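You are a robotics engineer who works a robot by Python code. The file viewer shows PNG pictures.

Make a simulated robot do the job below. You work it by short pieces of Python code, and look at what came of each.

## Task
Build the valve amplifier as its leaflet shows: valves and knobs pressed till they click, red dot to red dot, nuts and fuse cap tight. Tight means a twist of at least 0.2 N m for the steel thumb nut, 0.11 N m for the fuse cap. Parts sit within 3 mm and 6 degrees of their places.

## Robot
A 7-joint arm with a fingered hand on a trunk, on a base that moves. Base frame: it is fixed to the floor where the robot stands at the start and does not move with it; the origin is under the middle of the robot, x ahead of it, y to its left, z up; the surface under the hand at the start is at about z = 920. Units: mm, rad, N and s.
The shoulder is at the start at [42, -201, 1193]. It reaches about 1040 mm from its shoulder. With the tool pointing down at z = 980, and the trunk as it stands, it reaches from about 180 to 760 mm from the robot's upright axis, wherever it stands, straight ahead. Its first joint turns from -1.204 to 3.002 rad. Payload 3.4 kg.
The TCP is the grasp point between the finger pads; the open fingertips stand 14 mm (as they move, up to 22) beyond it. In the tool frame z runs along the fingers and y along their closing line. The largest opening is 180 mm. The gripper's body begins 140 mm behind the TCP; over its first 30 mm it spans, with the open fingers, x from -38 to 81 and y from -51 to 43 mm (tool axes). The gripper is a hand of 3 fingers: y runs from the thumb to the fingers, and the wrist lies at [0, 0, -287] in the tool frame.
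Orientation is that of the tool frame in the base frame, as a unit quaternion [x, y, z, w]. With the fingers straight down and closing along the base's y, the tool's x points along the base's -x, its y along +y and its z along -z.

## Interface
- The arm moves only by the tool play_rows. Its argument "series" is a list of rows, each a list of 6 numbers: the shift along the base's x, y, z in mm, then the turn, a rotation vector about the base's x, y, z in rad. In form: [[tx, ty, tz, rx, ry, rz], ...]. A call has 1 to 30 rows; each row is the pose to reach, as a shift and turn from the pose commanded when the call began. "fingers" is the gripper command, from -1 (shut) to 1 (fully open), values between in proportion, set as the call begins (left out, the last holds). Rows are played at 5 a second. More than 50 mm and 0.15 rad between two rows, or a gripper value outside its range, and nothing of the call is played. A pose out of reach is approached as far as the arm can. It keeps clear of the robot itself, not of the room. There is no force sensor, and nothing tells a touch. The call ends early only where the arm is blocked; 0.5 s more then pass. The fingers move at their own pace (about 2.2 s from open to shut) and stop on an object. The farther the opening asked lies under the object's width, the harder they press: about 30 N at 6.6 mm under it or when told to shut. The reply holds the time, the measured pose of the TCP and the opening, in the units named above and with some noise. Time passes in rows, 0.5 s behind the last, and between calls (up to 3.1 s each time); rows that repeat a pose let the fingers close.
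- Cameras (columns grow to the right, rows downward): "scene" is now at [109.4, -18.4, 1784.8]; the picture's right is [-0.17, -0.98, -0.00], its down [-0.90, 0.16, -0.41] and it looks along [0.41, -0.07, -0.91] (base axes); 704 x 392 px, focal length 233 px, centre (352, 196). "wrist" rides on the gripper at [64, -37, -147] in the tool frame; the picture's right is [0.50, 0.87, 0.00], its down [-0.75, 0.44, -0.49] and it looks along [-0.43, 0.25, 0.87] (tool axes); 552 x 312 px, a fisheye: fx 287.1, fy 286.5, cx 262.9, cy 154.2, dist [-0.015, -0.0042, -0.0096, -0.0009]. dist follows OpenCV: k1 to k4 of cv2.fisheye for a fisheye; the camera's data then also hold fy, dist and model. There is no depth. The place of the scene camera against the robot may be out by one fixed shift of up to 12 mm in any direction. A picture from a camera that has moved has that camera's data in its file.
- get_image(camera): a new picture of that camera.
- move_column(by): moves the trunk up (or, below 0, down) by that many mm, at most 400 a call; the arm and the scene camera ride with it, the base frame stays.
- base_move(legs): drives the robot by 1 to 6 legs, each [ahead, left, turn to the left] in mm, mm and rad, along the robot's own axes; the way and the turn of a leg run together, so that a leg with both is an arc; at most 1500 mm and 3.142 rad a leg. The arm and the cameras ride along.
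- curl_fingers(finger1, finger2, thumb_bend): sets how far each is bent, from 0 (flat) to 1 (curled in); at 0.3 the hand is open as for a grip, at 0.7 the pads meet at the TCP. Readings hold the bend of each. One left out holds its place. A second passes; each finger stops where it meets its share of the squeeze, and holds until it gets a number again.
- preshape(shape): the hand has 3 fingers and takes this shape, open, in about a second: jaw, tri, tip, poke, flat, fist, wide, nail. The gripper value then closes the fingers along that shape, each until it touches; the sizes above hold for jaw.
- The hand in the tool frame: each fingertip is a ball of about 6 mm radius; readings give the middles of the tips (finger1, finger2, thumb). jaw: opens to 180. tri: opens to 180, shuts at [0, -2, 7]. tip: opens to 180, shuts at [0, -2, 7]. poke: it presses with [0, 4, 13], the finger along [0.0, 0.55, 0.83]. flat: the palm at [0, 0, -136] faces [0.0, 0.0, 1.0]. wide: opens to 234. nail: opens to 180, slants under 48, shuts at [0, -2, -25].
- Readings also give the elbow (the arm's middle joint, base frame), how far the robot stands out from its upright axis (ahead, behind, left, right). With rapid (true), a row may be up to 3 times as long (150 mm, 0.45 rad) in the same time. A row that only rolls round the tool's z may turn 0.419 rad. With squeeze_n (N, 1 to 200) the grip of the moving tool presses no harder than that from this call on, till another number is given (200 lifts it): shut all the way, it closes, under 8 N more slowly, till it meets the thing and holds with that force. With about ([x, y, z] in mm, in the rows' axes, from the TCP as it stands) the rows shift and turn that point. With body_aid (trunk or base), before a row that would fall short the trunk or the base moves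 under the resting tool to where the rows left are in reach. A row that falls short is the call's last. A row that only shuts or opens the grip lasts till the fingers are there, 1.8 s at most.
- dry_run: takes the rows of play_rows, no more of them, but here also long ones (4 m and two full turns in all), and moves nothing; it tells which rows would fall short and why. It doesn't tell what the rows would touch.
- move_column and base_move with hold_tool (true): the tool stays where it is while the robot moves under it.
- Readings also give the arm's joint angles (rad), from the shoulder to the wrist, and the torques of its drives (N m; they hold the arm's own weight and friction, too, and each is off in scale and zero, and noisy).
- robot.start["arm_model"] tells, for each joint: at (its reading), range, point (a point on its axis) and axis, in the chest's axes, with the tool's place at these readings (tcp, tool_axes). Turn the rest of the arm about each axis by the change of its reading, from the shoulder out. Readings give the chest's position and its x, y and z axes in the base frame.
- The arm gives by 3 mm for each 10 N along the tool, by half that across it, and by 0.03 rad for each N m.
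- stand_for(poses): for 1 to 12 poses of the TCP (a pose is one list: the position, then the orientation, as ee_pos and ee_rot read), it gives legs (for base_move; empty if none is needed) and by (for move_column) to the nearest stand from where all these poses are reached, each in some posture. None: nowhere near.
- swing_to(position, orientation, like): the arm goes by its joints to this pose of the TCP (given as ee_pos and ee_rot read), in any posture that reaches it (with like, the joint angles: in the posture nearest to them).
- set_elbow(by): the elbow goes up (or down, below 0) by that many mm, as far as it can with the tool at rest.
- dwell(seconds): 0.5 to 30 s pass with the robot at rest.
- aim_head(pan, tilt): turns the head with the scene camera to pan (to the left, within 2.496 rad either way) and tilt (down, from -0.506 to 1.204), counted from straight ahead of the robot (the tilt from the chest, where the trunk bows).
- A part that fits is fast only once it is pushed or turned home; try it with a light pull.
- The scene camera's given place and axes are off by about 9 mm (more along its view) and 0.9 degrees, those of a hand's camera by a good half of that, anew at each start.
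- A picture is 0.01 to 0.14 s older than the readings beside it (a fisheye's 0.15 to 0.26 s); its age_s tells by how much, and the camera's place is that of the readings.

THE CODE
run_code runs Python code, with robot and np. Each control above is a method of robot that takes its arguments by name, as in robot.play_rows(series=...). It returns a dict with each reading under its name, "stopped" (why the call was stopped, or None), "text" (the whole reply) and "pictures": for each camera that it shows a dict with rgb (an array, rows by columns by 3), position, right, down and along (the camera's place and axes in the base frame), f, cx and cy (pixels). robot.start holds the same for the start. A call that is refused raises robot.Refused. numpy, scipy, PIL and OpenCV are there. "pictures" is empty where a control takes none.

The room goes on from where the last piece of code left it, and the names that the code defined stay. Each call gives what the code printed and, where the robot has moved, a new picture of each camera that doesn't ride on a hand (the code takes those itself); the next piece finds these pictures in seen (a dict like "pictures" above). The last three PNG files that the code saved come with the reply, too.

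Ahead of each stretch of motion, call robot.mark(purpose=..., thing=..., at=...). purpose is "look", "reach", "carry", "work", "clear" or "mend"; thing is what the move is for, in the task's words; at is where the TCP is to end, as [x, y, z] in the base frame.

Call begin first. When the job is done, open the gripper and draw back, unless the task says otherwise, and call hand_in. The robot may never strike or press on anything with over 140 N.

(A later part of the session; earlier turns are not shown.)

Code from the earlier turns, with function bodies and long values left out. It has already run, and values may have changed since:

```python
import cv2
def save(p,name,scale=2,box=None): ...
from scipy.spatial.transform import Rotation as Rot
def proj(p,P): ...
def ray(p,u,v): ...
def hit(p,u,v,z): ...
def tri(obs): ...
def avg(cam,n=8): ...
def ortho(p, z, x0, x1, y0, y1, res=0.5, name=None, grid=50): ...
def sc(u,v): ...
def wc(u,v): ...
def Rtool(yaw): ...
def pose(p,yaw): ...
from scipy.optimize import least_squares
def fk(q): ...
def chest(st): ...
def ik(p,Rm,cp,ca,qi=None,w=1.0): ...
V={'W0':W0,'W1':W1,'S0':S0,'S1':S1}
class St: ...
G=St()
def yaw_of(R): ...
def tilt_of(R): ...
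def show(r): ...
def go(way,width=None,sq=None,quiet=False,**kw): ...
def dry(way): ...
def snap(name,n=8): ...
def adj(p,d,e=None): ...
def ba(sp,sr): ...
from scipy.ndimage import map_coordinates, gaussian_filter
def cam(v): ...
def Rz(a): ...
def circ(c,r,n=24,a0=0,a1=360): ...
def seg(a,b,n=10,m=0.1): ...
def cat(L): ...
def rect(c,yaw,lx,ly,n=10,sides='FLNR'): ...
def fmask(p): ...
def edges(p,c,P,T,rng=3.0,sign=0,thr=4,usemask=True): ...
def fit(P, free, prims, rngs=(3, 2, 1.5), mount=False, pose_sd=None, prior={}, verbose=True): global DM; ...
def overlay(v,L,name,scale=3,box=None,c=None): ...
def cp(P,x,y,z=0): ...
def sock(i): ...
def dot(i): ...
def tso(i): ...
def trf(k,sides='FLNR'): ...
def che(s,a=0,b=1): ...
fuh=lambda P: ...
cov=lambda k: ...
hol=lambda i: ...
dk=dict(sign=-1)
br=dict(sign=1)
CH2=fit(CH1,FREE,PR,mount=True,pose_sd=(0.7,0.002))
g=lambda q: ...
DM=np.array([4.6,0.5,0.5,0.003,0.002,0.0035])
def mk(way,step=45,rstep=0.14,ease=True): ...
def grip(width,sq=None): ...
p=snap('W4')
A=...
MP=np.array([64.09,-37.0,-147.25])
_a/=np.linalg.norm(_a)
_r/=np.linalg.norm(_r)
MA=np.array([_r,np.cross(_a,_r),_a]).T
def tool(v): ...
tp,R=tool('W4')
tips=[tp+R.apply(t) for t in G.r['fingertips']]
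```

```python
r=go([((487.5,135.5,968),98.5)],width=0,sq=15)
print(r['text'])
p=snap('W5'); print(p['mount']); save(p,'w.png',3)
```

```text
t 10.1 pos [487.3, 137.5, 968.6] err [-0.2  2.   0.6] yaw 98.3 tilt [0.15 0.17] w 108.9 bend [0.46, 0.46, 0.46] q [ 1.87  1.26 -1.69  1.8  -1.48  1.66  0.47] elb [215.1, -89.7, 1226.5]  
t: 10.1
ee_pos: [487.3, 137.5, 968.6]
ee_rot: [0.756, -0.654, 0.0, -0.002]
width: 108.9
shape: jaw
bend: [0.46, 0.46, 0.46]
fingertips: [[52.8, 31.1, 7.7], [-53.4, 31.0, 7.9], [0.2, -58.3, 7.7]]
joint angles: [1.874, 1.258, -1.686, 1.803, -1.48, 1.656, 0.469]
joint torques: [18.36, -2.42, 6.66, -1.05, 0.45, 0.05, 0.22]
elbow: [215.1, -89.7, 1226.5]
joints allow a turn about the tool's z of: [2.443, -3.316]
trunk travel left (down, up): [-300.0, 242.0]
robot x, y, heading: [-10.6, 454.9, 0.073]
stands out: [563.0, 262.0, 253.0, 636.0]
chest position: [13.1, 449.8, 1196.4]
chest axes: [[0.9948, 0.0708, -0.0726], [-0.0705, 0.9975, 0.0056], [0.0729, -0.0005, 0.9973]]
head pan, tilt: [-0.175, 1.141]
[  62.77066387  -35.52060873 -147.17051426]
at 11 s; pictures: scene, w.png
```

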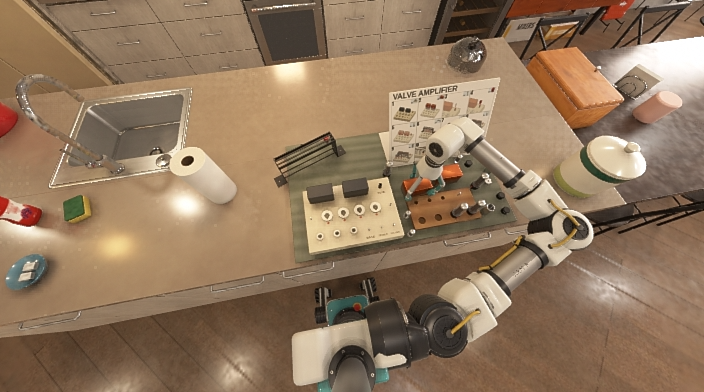

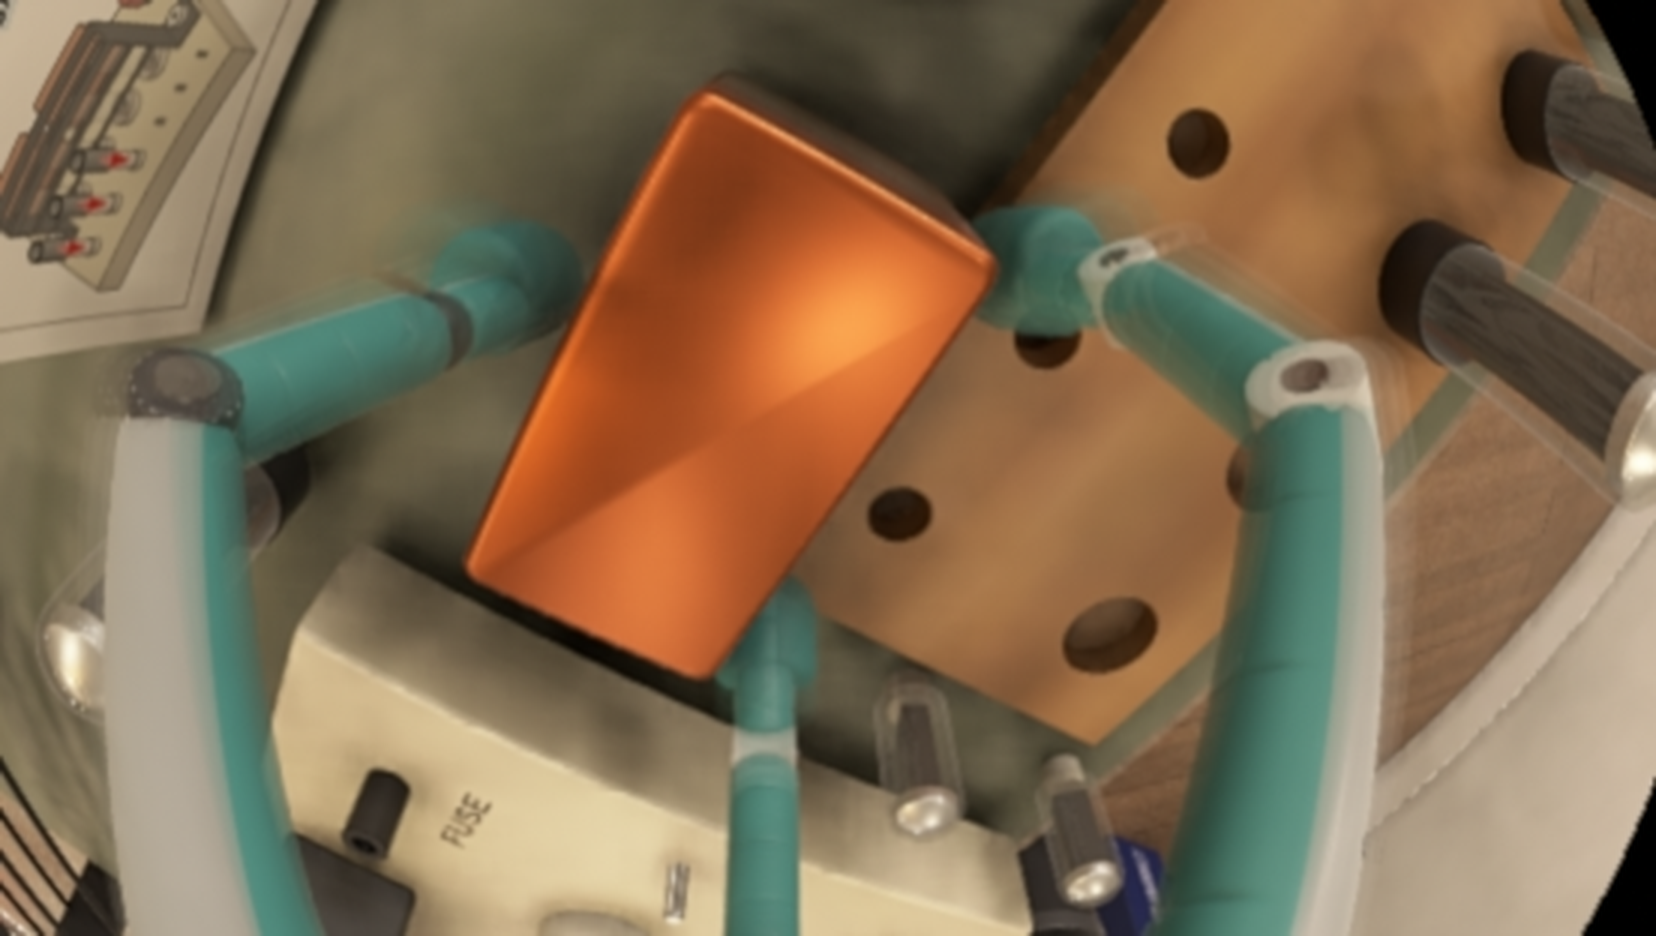

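```python
def avg(camera,n=8):
    ps=[]
    for i in range(60):
        q=robot.get_image(camera=camera)['pictures'][camera]; q['g']=gaussian_filter(q['rgb'].astype(np.float32).mean(2),1.5); q['g']/=q['g'].mean()/100
        if ps and (np.abs(q['position']-ps[0]['position']).max()>0.05 or np.abs(q['g']-ps[0]['g']).max()>12): ps=[]
        ps.append(q)
        if len(ps)>=n: break
    p=dict(ps[-1]); del p['g']; p['rgb']=np.mean([q['rgb'].astype(float) for q in ps],0).round().astype(np.uint8); p['ntaken']=i+1
    return p
p=snap('W5'); print(p['ntaken'],p['mount'],tool('W5')[0]); save(p,'w.png',3)
print(robot.dry_run(series=[[0,0,0,0,0,0]])['text'])
```

```text
8 [  62.73561049  -35.62672548 -147.15760126] [485.29142916 138.65551387 968.65325397]
every row is in reach
fingertips at the last pose, as now bent (base frame): [[469.0, 95.0, 960.0], [457.0, 172.0, 960.0], [529.0, 144.0, 960.0]]
at 11 s; pictures: scene, w.png
```

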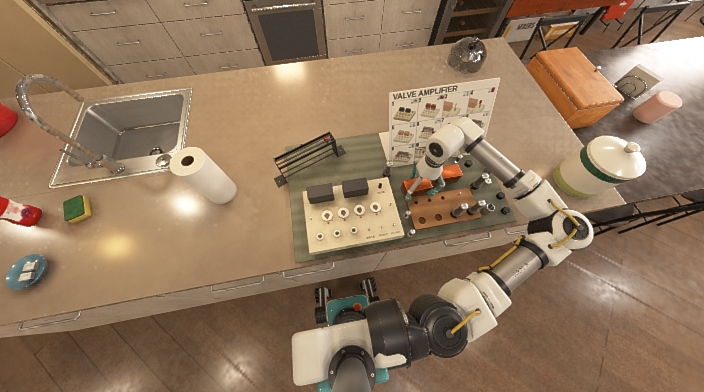

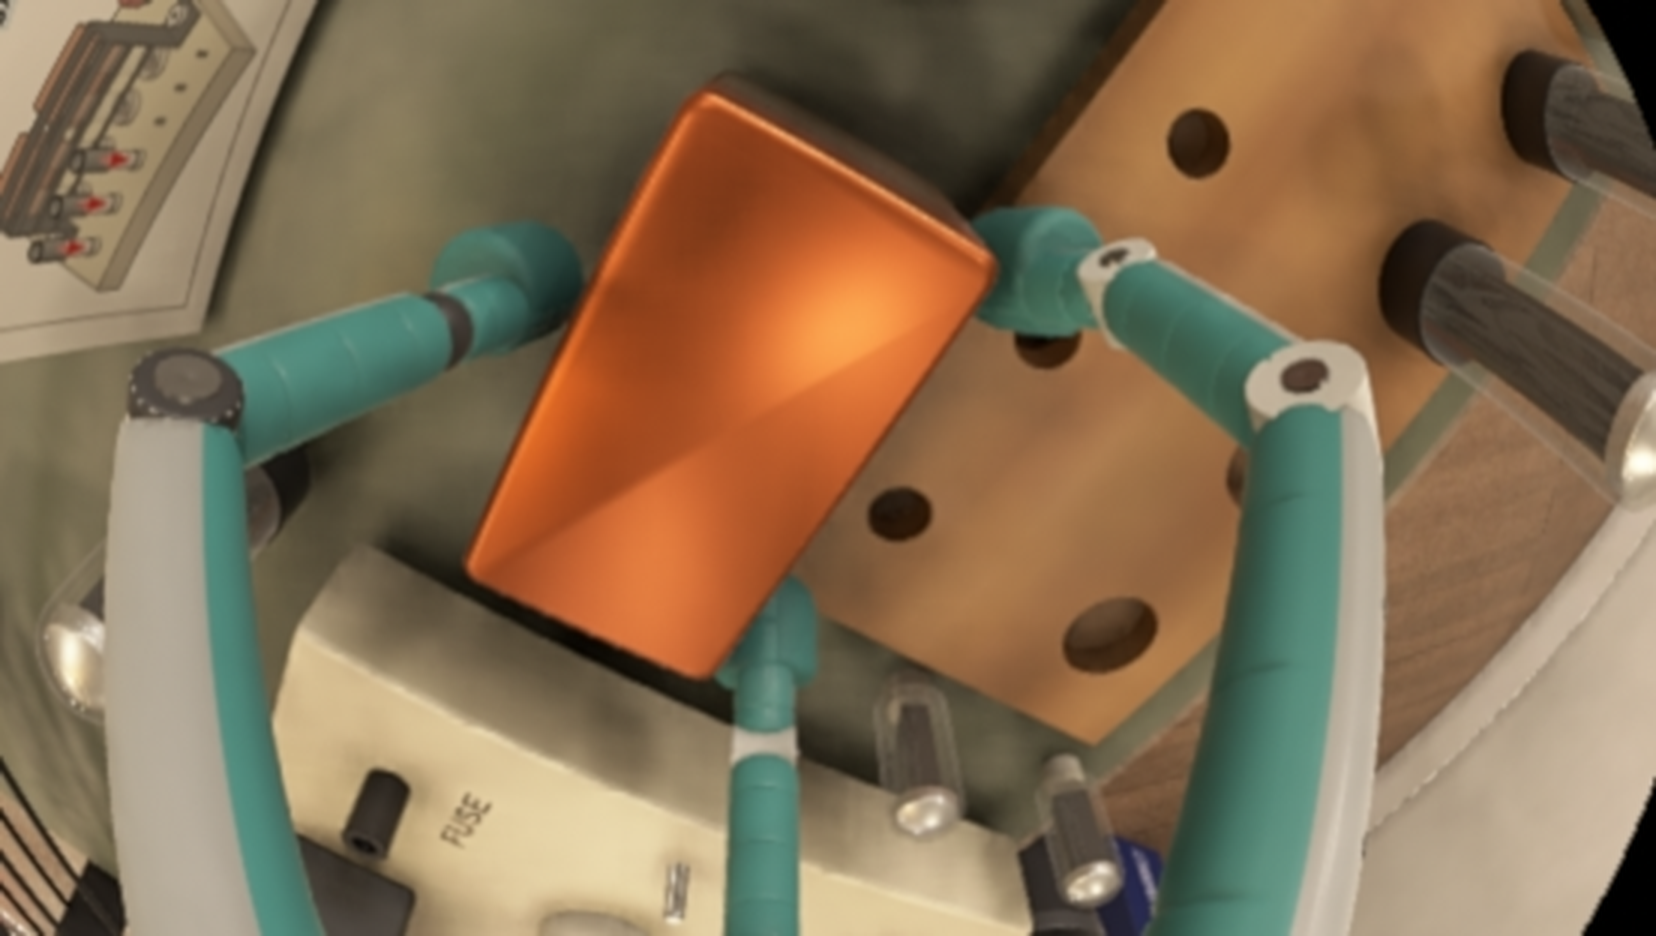

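```python
robot.mark(purpose='carry',thing='transformer cover',at=[470,513,1020])
r=go([((487.5,135.5,1000),98.5,16),((487,150,1075),98),((484,200,1098),97.5),((470.5,511,1088),95.1)])
p=snap('W6'); print(p['ntaken'],p['mount'],tool('W6')[0]); save(p,'w.png',3)
```

```text
t 14.6 pos [467.7, 514.6, 1089.0] err [-2.8  3.6  1. ] yaw 94.8 tilt [0.07 0.25] w 54.0 bend [0.57, 0.71, 0.55] q [ 2.02  0.38 -1.61  1.57 -1.22  1.67  1.19] elb [393.8, 168.7, 1329.6]  
20 [  65.67755667  -36.93456576 -146.71726688] [ 467.53313879  512.88939396 1088.47546724]
at 15 s; pictures: scene, w.png
```

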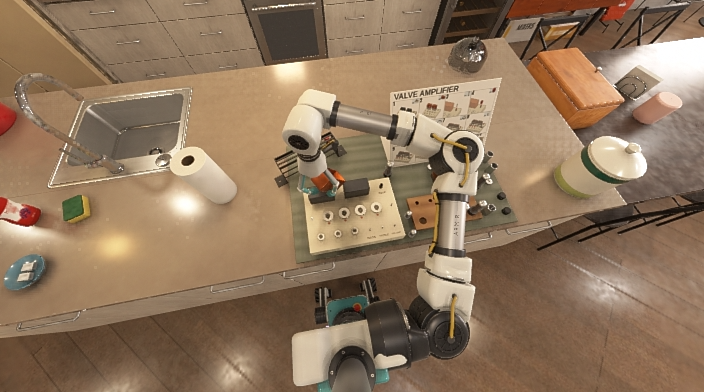

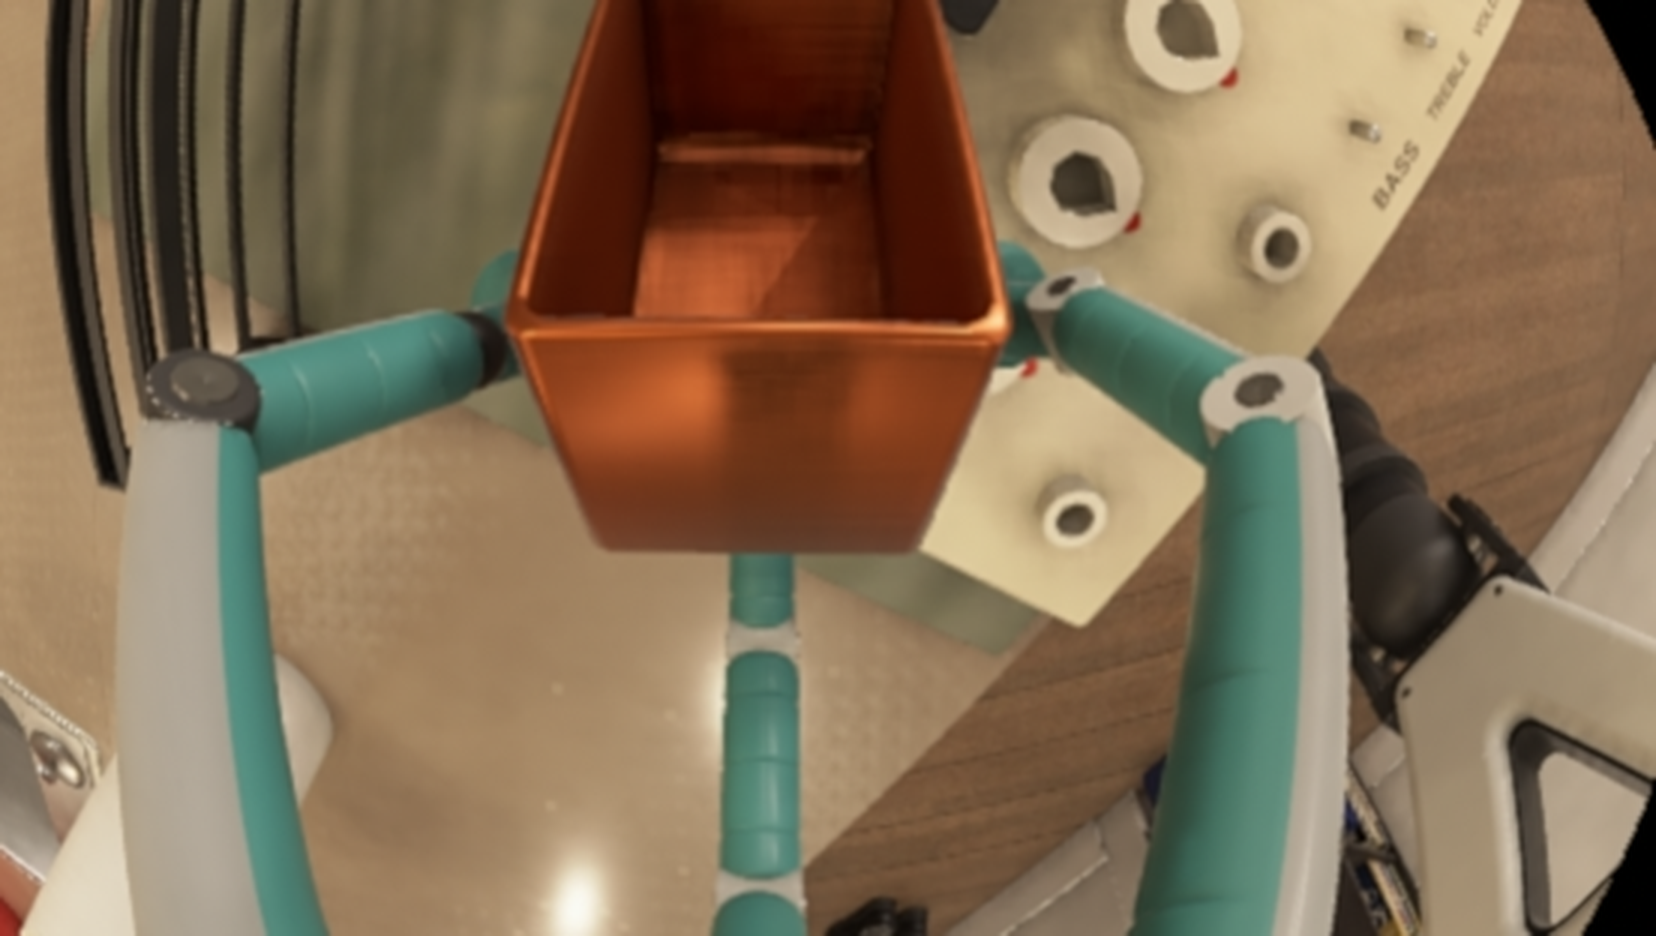

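```python
print(G.r['fingertips'])
def tcam(v):
    # calibrated camera in the tool frame
    p=dict(V[v]); p['position']=MP.copy(); p['right'],p['down'],p['along']=MA.T; return adj(p,DM)
c=tcam('W6')
cw,cl,chh=53.5,101.5,59
loc=np.array([[-cw/2,cl/2,-chh],[cw/2,cl/2,-chh],[-cw/2,cl/2,0],[cw/2,cl/2,0],[-cw/2+2,-cl/2+2,-2],[cw/2-2,-cl/2+2,-2]])
pix=np.array([wc(*a) for a in [(506,322),(1010,330),(596,551),(924,553),(655,140),(872,140)]])
e1=np.array([.866,-.5,0]);ez=np.array([0,0,1.]);ex=np.array([.5,.866,0])
Y=-(0.54*e1+0.84*ez);Z=-0.84*e1+0.54*ez; X=np.cross(Y,Z);print(X)
if X@ex<0: loc[:,0]*=-1
R0=Rot.from_matrix(np.array([X,Y,Z]).T); x0=np.r_[20*e1+10*ez,R0.as_rotvec()]
s=least_squares(lambda x:(proj(c,Rot.from_rotvec(x[3:]).apply(loc)+x[:3])-pix).ravel(),x0)
print(s.fun.round(1)); Rc=Rot.from_rotvec(s.x[3:]);pc=s.x[:3]
print('closed face centre',pc@e1,pc@ex,pc[2]); print('axes in (e1,ex,z)',(np.array([e1,ex,ez])@Rc.as_matrix()).round(2))
for t in G.r['fingertips']: print(Rc.inv().apply(np.array(t)-pc).round(1))
V['S6']=avg('scene',8); save(V['S6'],'a.png',10,(270,130,390,240))
```

```text
[[29.9, 19.4, 7.0], [-7.1, 3.8, -0.4], [-0.3, -35.8, 6.0]]
[0.4986    0.8635752 0.       ]
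[-0.4  0.8  0.7 -0.5 -0.2 -0.6 -0.6 -0.5  0.2  0.   0.2  0.7]
closed face centre 19.711465573055673 -0.4158912305963571 10.213598816590629
axes in (e1,ex,z) [[-0.02 -0.52 -0.85]
 [ 1.    0.   -0.03]
 [ 0.02 -0.85  0.52]]
[32.2  4.7  0.4]
[ 0.6 23.6 18.1]
[-30.8   4.5   0.5]
at 15 s; pictures: a.png
```

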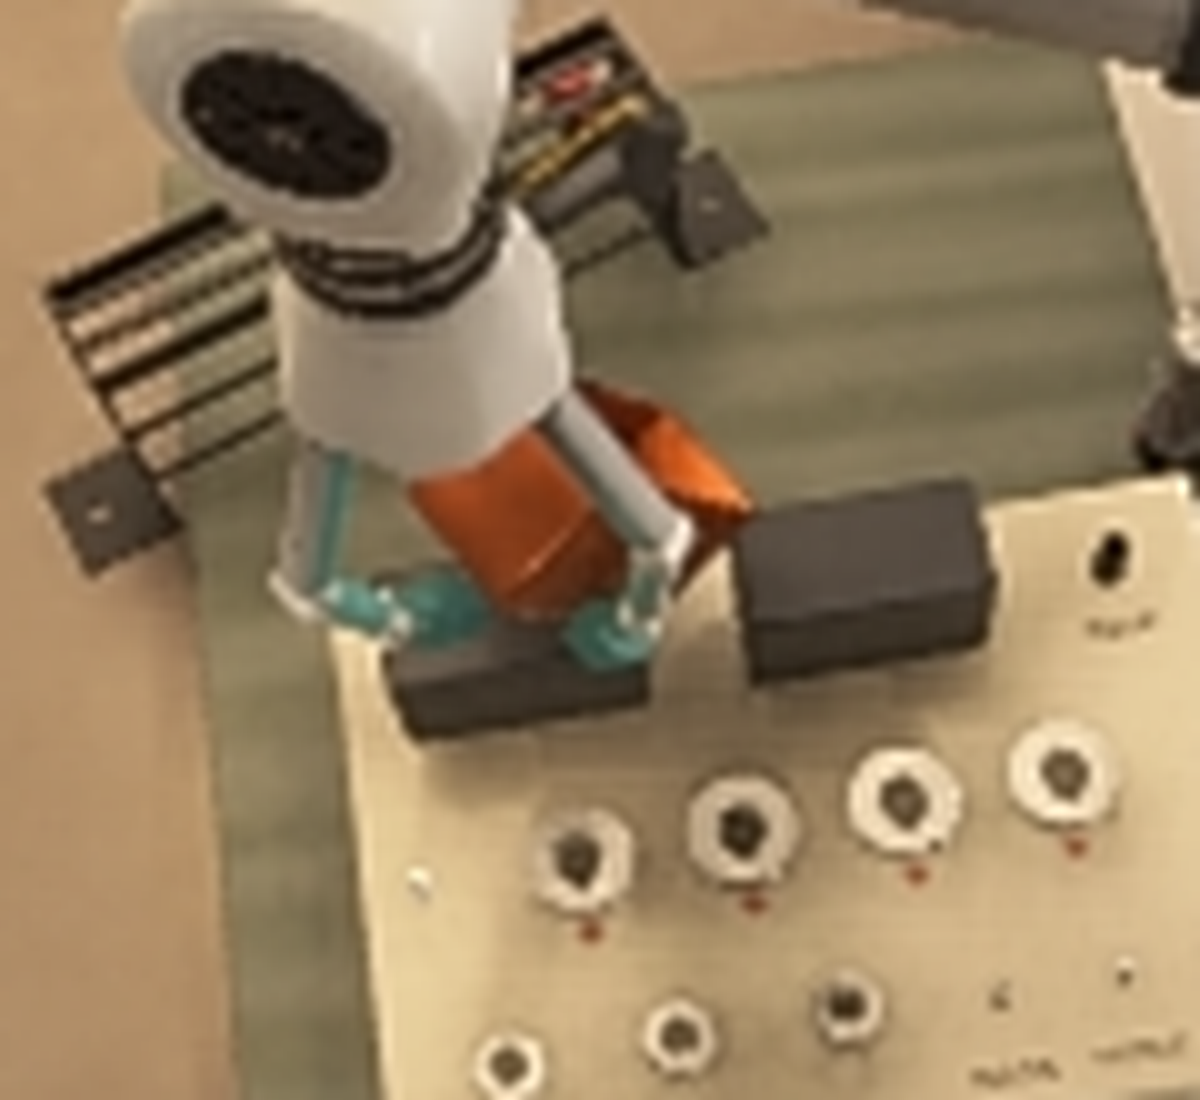

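```python
def coverpose(v,pc,Rc,prims='rim'):
    pass
C6=fit(CH2,['x','y','yaw','z'],[('W6',sock(i),br) for i in (2,3)]+[('W6',tso(i),dk) for i in (1,3)]+[('W6',che('N',0.1,.5),{}),('W6',che('L',0,.25),{})],rngs=(6,3,2))
robot.mark(purpose='mend',thing='transformer cover',at=[470,511,1103])
r=go([((470.5,511,1103),95.1,4)])
print(r['fingertips'])
p=snap('W7'); print(p['ntaken'],p['mount'],tool('W7')[0]); save(p,'w.png',3)
```

```text
n 103 med|res| px 0.22 cost 85 x=413.03(0.16) y=406.01(0.07) yaw=5.05(0.06) z=978.89(0.28)
t 16.0 pos [470.5, 513.1, 1102.6] err [ 0.   2.1 -0.4] yaw 94.8 tilt [-0.01  0.16] w 54.0 bend [0.57, 0.71, 0.55] q [ 2.04  0.37 -1.6   1.55 -1.21  1.7   1.18] elb [390.0, 171.5, 1336.6]  
[[29.9, 19.4, 7.0], [-7.1, 3.8, -0.4], [-0.3, -35.8, 6.0]]
10 [  65.25407604  -35.36561183 -149.18082672] [ 468.671842    511.95046711 1104.67632402]
at 16 s; pictures: scene, w.png
```

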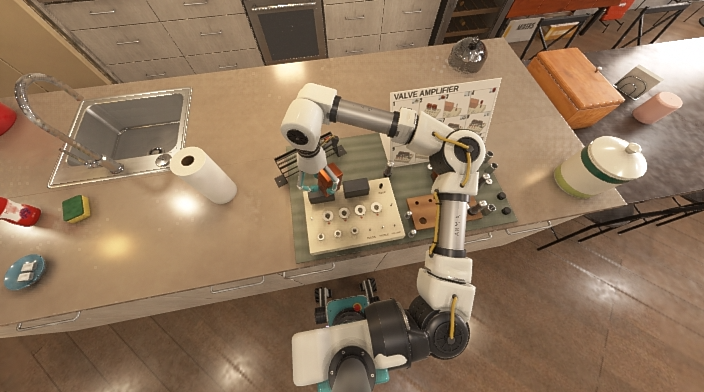

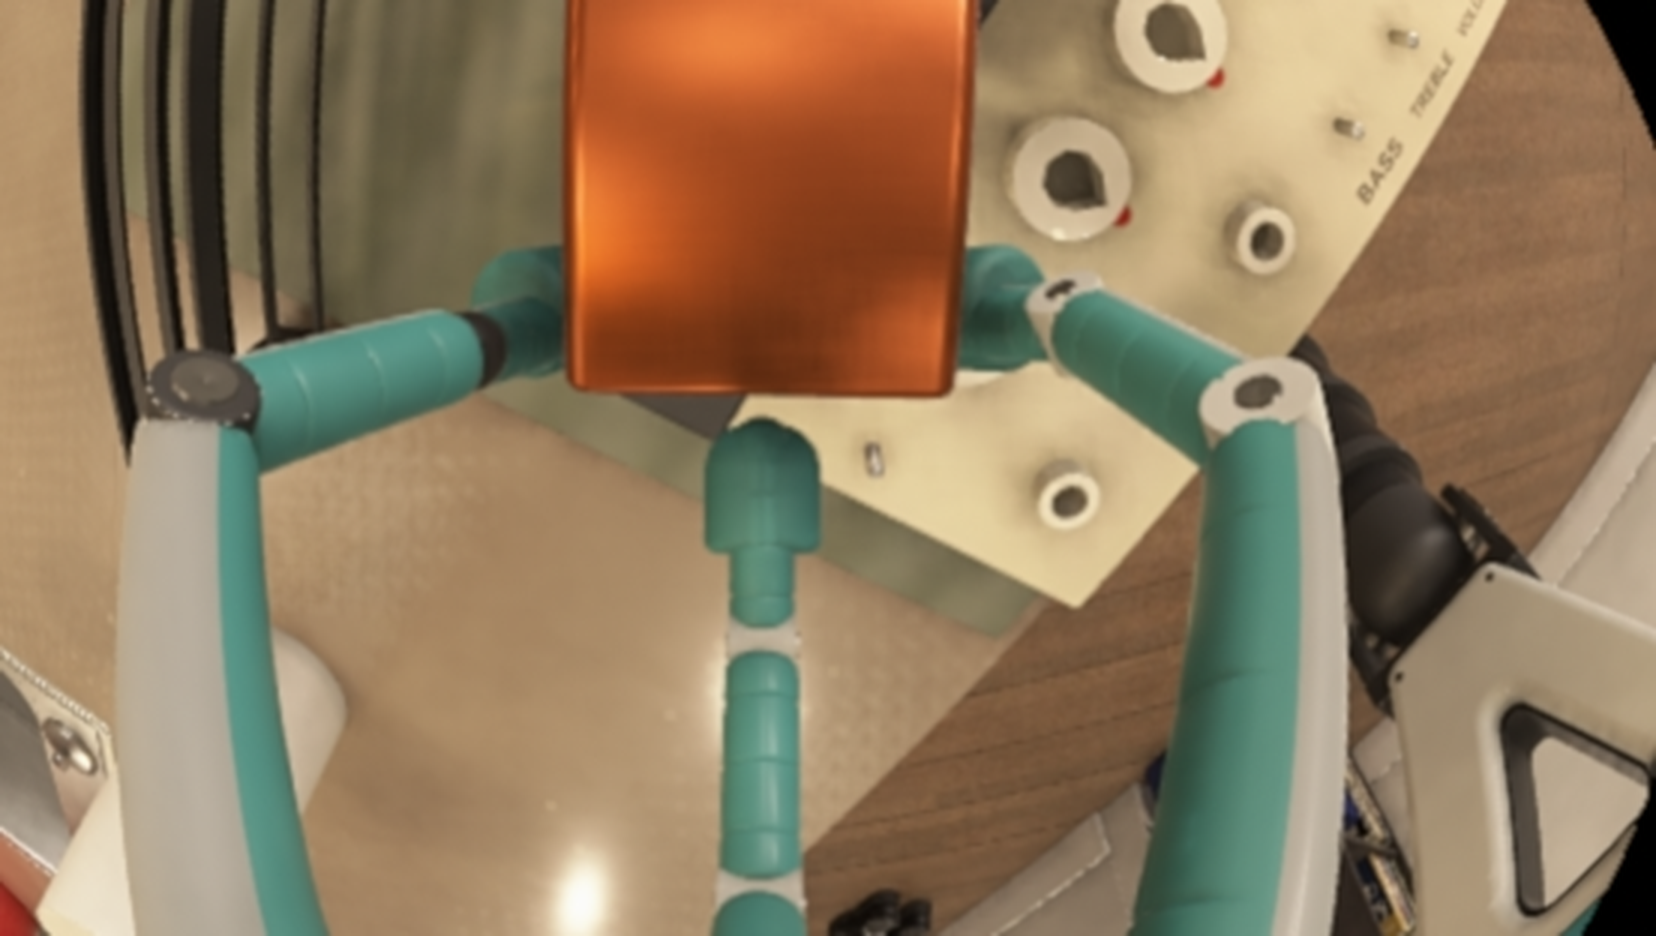

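```python
robot.mark(purpose='mend',thing='transformer cover',at=[470,511,1128])
r=go([((470.5,511,1128),95.1,3)])
print(r['fingertips'])
p=snap('W8'); print(p['ntaken'],p['mount'],tool('W8')[0]); save(p,'w.png',3)
V['S8']=avg('scene',8); save(V['S8'],'a.png',10,(270,130,390,240))
```

```text
t 18.2 pos [468.6, 511.7, 1129.4] err [-1.9  0.7  1.4] yaw 94.9 tilt [-0.08  0.08] w 54.0 bend [0.57, 0.7, 0.55] q [ 2.07  0.37 -1.58  1.51 -1.18  1.74  1.16] elb [388.4, 169.6, 1349.8]  
[[29.9, 19.4, 7.0], [-8.1, 4.7, 0.6], [-0.3, -35.8, 6.0]]
43 [  64.5171167   -36.85952631 -147.6452064 ] [ 468.51666107  511.40158937 1129.84709816]
at 18 s; pictures: scene, w.png, a.png
```

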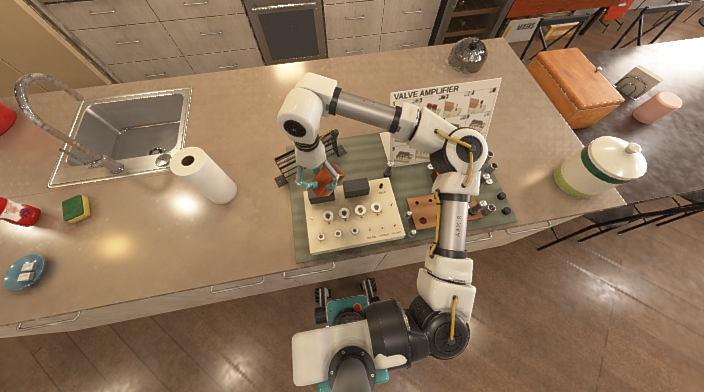

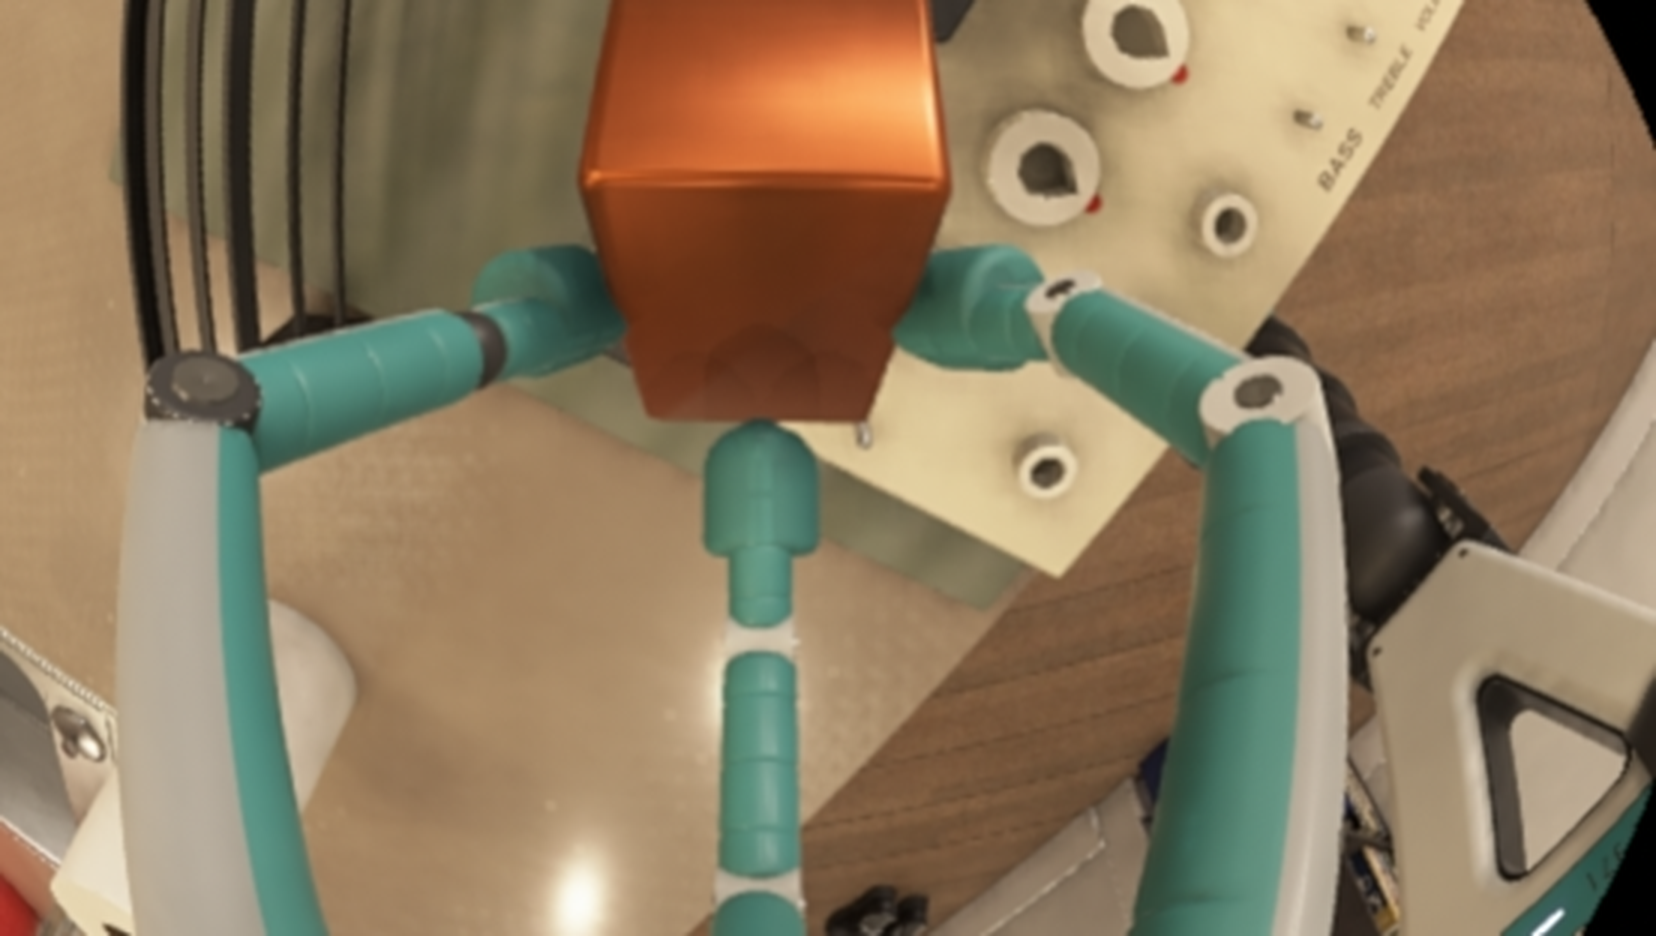

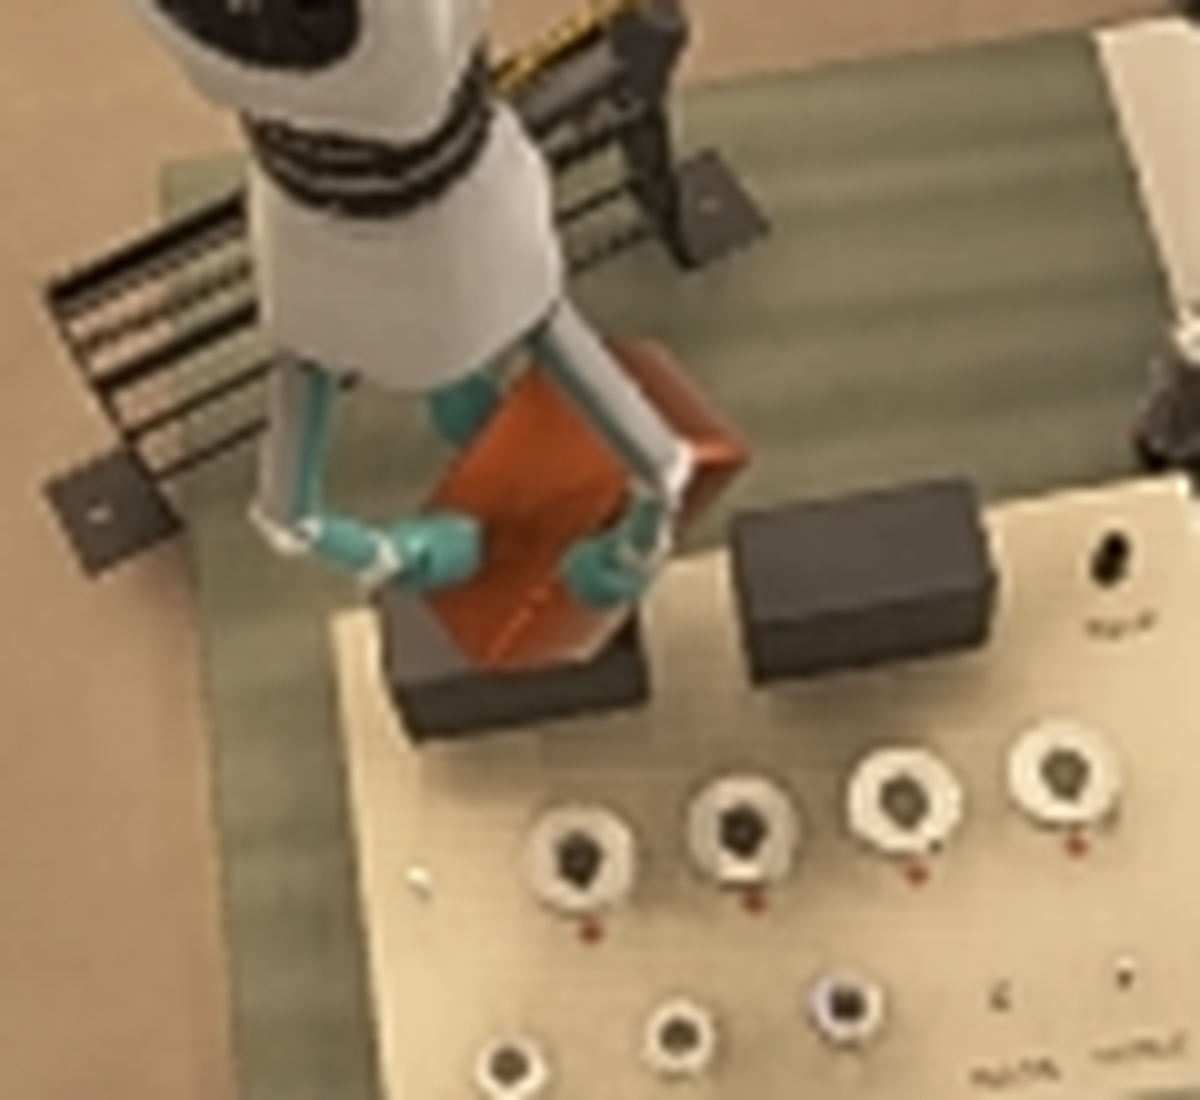

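```python
def cov_edges(P,which):
    R=Rot.from_rotvec([P['rx'],P['ry'],P['rz']]); p=np.array([P['px'],P['py'],P['pz']]); w,l,h=P['cw']/2,P['cl']/2,P['ch']
    E={'sideA':([-w,-l,0],[-w,l,0]),'sideB':([w,-l,0],[w,l,0]),'E1':([-w,l,0],[w,l,0]),'E2':([-w,-l,0],[w,-l,0]),'vA1':([-w,l,0],[-w,l,-h]),'vB1':([w,l,0],[w,l,-h]),'rim1':([-w,l,-h],[w,l,-h])}
    return cat([seg(R.apply(E[k][0])+p,R.apply(E[k][1])+p,14) for k in which])
c=tcam('W8')
loc=np.array([[-cw/2,cl/2,0],[cw/2,cl/2,0],[-cw/2,-cl/2,0],[cw/2,-cl/2,0]])
pix=np.array([wc(*a) for a in [(579,178),(952,187),(645,419),(869,422)]])
ph=np.radians(-45);Y=-(np.sin(ph)*e1+np.cos(ph)*ez);Z=-np.cos(ph)*e1+np.sin(ph)*ez;X=np.cross(Y,Z)
s=least_squares(lambda x:(proj(c,Rot.from_rotvec(x[3:]).apply(loc)+x[:3])-pix).ravel(),np.r_[20*e1+10*ez,Rot.from_matrix(np.array([X,Y,Z]).T).as_rotvec()])
print(s.fun.round(1)); Rc=Rot.from_rotvec(s.x[3:]);pc=s.x[:3]
print('closed face centre',pc@e1,pc@ex,pc[2]); print('axes in (e1,ex,z)',(np.array([e1,ex,ez])@Rc.as_matrix()).round(2))
for t in G.r['fingertips']: print(Rc.inv().apply(np.array(t)-pc).round(1))
```

```text
[-0.4  0.   0.5 -0.1  1.5 -0.  -1.5  0.2]
closed face centre 15.151656432445769 -0.6898610709777439 8.771677244889142
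axes in (e1,ex,z) [[-0.04  0.72 -0.69]
 [ 1.    0.05 -0.01]
 [ 0.03 -0.69 -0.72]]
[32.3  3.5  0.3]
[  1.4 -12.   22.9]
[-30.6   2.3   0.5]
at 18 s; pictures: none, as the robot has not moved
```

```python
robot.mark(purpose='mend',thing='transformer cover',at=[610,400,990])
E1=np.array([np.cos(np.radians(275)),np.sin(np.radians(275)),0]); K2=np.array([607,434,926.5])
arc=[(K2+E1*(79.3*np.sin(a)-19)+[0,0,79.3*np.cos(a)+6.5],65,8) for a in np.radians([4,10,16,22,28,34,39,42])]
r=go([((580,465,1125),72,25),((605,455,1090),65,25),((605,453,1025),65,20)]+arc)
print(r['fingertips'])
p=snap('W9'); print(p['ntaken'],p['mount'],tool('W9')[0]); save(p,'w.png',3)
```

```text
t 24.1 pos [609.3, 403.5, 999.7] err [-0.7  3.4  7.8] yaw 65.3 tilt [0.35 0.09] w 52.6 bend [0.59, 0.69, 0.56] q [ 1.89  0.52 -1.74  1.31 -1.36  1.58  1.28] elb [394.8, 117.4, 1276.8]  
[[25.6, 17.9, 6.2], [-10.6, 5.4, 1.4], [-0.5, -33.2, 4.7]]
31 [  65.12756018  -36.15677081 -145.98352246] [608.25285905 402.98831109 998.45846485]
at 24 s; pictures: scene, w.png
```

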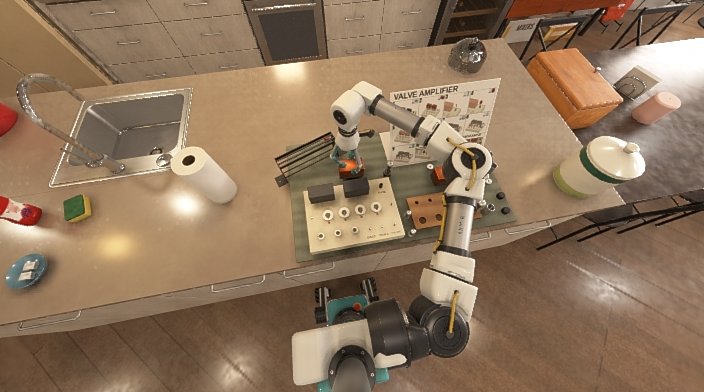

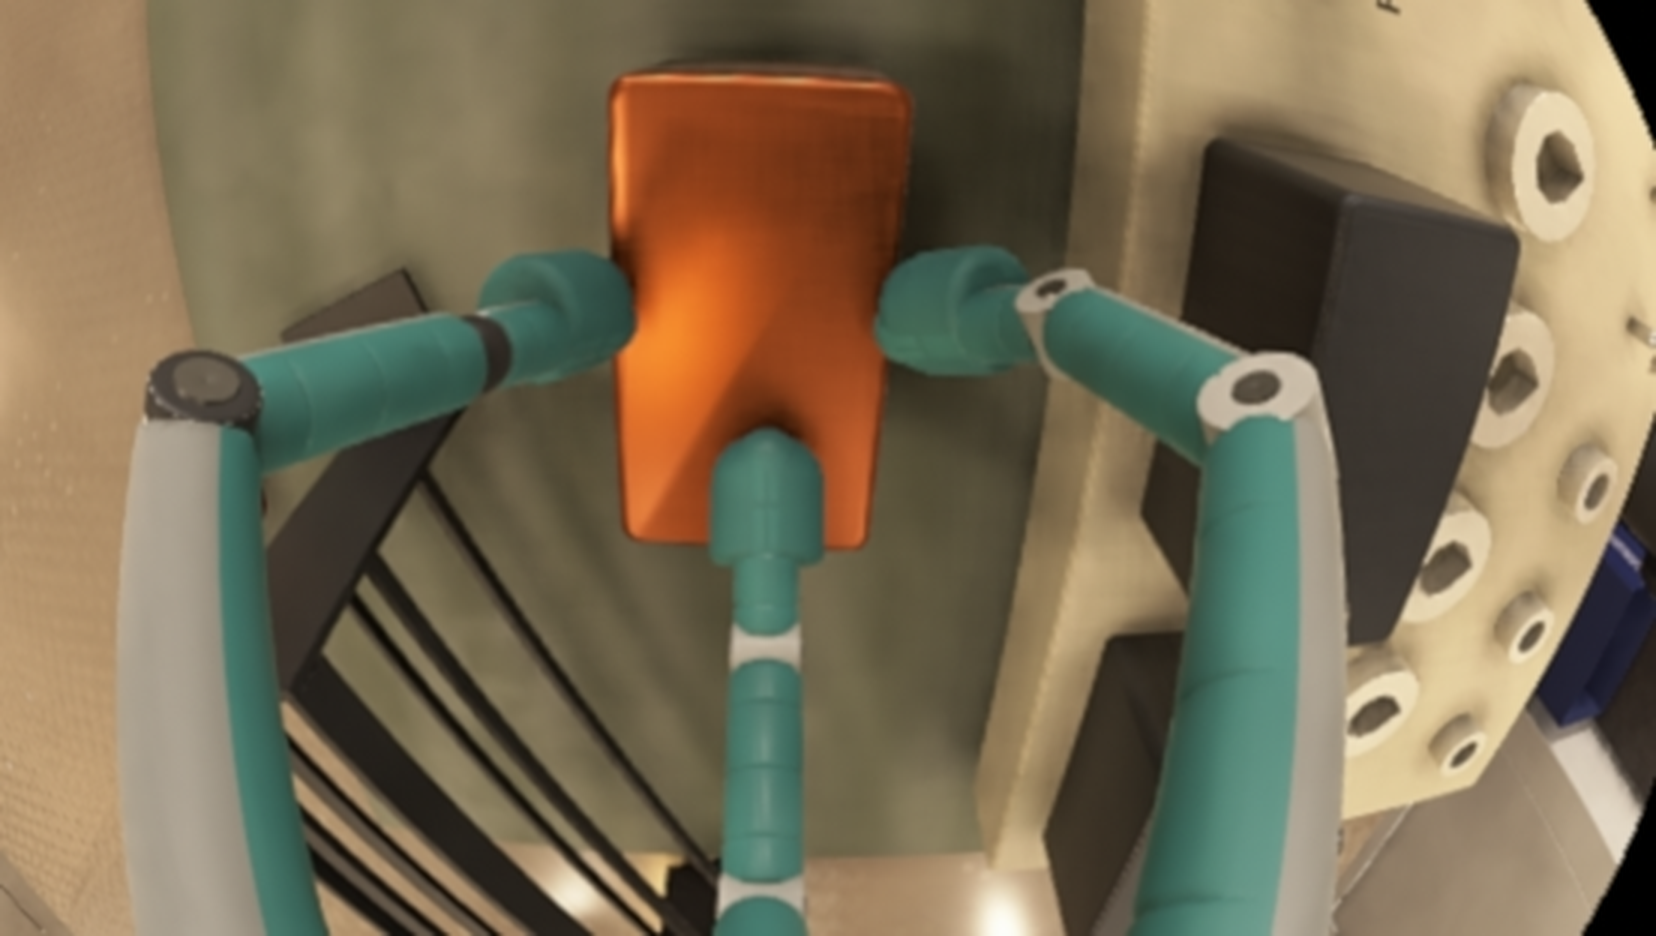

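```python
robot.mark(purpose='mend',thing='transformer cover',at=[610,400,972])
r=go([((610,400.5,999),65,3.5)],width=95)
p=snap('W10'); print(p['ntaken'],p['mount'],tool('W10')[0]); 
c=cam('W10'); k=[hit(c,*wc(*a),985) for a in [(610,78),(914,86),(868,549),(626,541)]]; print(np.round(k,1))
A2=dict(A); A2.update(Ax=np.mean(k,0)[0],Ay=np.mean(k,0)[1],Az=985,Ayaw=5,Aw=53.5,Al=101.5)
A2=fit(A2,['Ax','Ay','Az','Ayaw'],[('W10',cov('A'),{})],rngs=(8,5,3,2))
tp,R=tool('W10'); q=R.inv().apply(np.array([A2['Ax'],A2['Ay'],A2['Az']])-tp); print(q@e1,q@ex,q[2],yaw_of(R))
overlay('W10',[cov('A')(A2)],'a.png');
```

```text
t 25.4 pos [608.4, 402.3, 999.9] err [-1.6  1.8  0.9] yaw 65.0 tilt [-0.06  0.1 ] w 99.7 bend [0.49, 0.46, 0.48] q [ 1.89  0.52 -1.74  1.31 -1.35  1.58  1.28] elb [394.0, 115.7, 1278.7]  
8 [  63.08355997  -35.20771146 -146.42752991] [607.41333554 404.24823912 999.21190489]
[[640.9 342.3 985. ]
 [585.1 339.6 985. ]
 [581.2 441.8 985. ]
 [636.7 444.4 985. ]]
n 48 med|res| px 0.16 cost 17 Ax=610.41(0.05) Ay=392.80(0.06) Az=987.39(0.17) Ayaw=2.07(0.10)
11.705668995420673 -1.9702965523235836 11.784109138274154 65.0254581410436
at 25 s; pictures: scene, a.png
```

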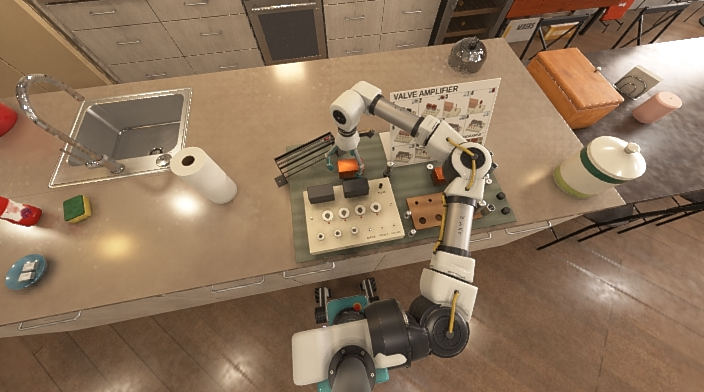

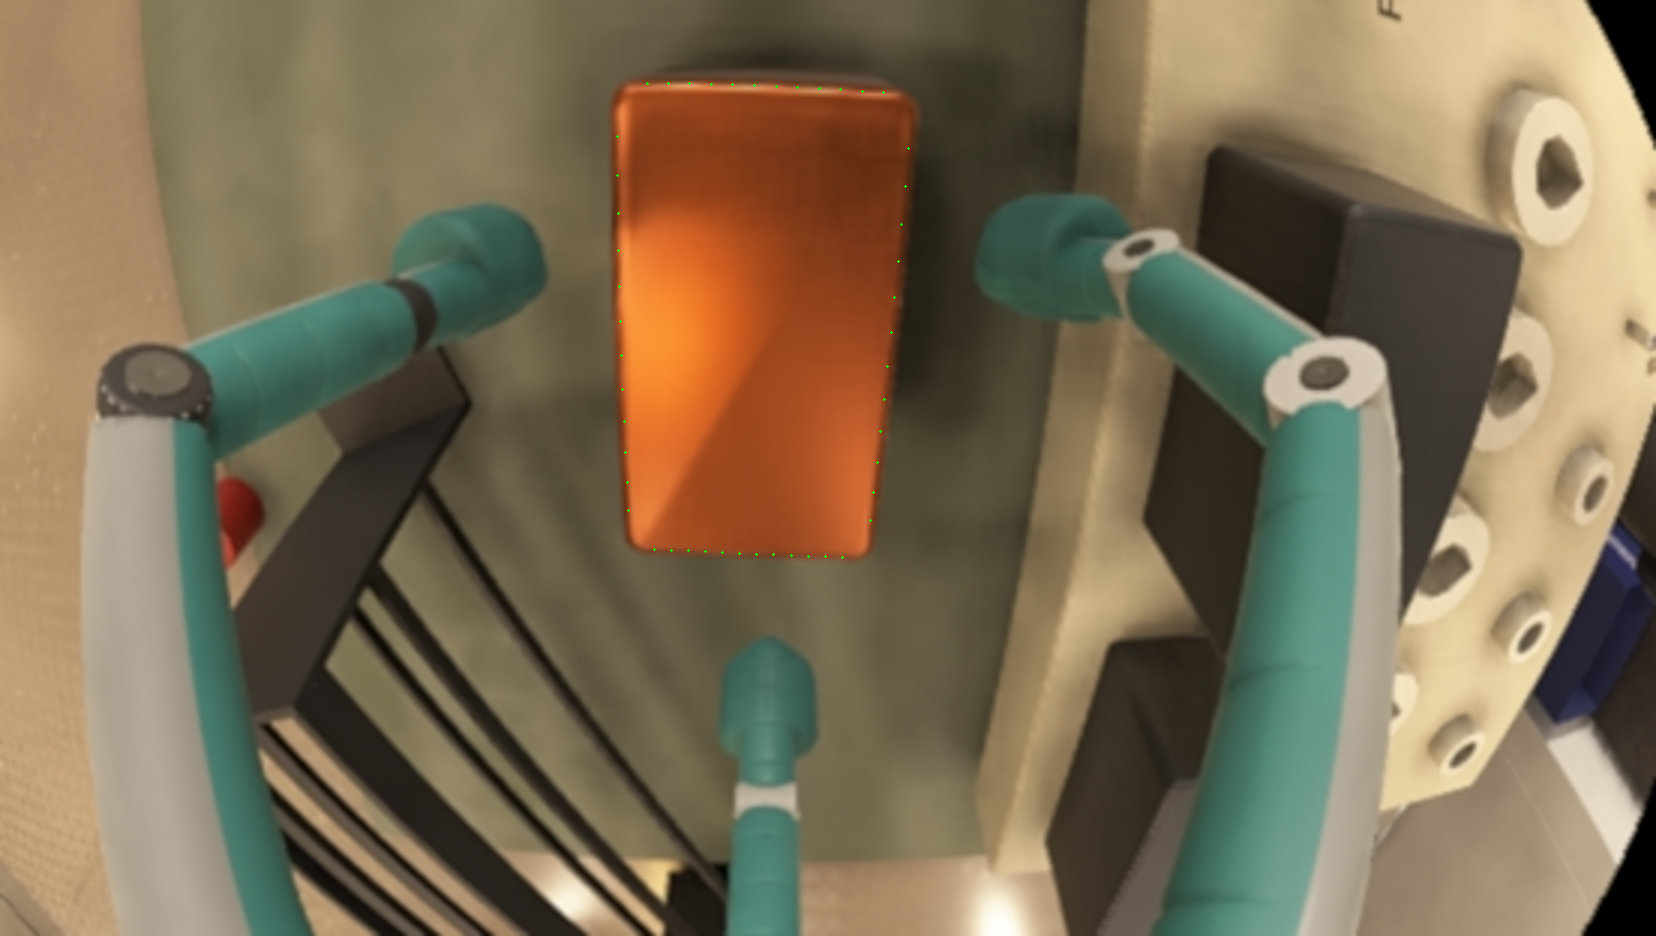

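```python
G.p=G.p+[-1.4,1.4,0.6]
tgt=G.p+[1.3,7.9,-25]
r=go([(tgt+[0,0,16],62,9),(tgt,62,9)])
r=grip(52,15); print(r['fingertips'])
r=go([(tgt+[0,0,12],62,4)]); print(r['fingertips'])
p=snap('W11'); print(p['ntaken'],p['mount'],tool('W11')[0]); save(p,'w.png',3)
```

```text
t 26.9 pos [610.0, 410.8, 974.4] err [ 0.1  1.  -0.2] yaw 62.1 tilt [-0.12  0.2 ] w 95.8 bend [0.49, 0.49, 0.48] q [ 1.86  0.51 -1.75  1.31 -1.37  1.55  1.34] elb [401.8, 123.4, 1266.2]  
t 28.5 pos [610.1, 410.9, 974.0] err [ 0.2  1.1 -0.6] yaw 62.1 tilt [-0.12  0.2 ] w 58.4 bend [0.57, 0.6, 0.56] q [ 1.86  0.51 -1.75  1.31 -1.37  1.55  1.34] elb [398.1, 124.4, 1266.2]  
[[29.9, 20.3, 7.4], [-25.3, 13.4, 5.6], [0.2, -34.7, 5.4]]
t 29.6 pos [610.9, 411.3, 987.1] err [1.  1.5 0.5] yaw 62.1 tilt [-0.08  0.35] w 59.4 bend [0.56, 0.61, 0.56] q [ 1.87  0.5  -1.74  1.3  -1.36  1.57  1.34] elb [396.2, 122.3, 1270.7]  
[[33.2, 18.7, 7.0], [-22.6, 14.2, 5.1], [0.3, -35.3, 6.4]]
12 [  64.7385971   -36.07875969 -146.76228107] [609.50830771 411.23051614 986.6542285 ]
at 30 s; pictures: scene, w.png
```

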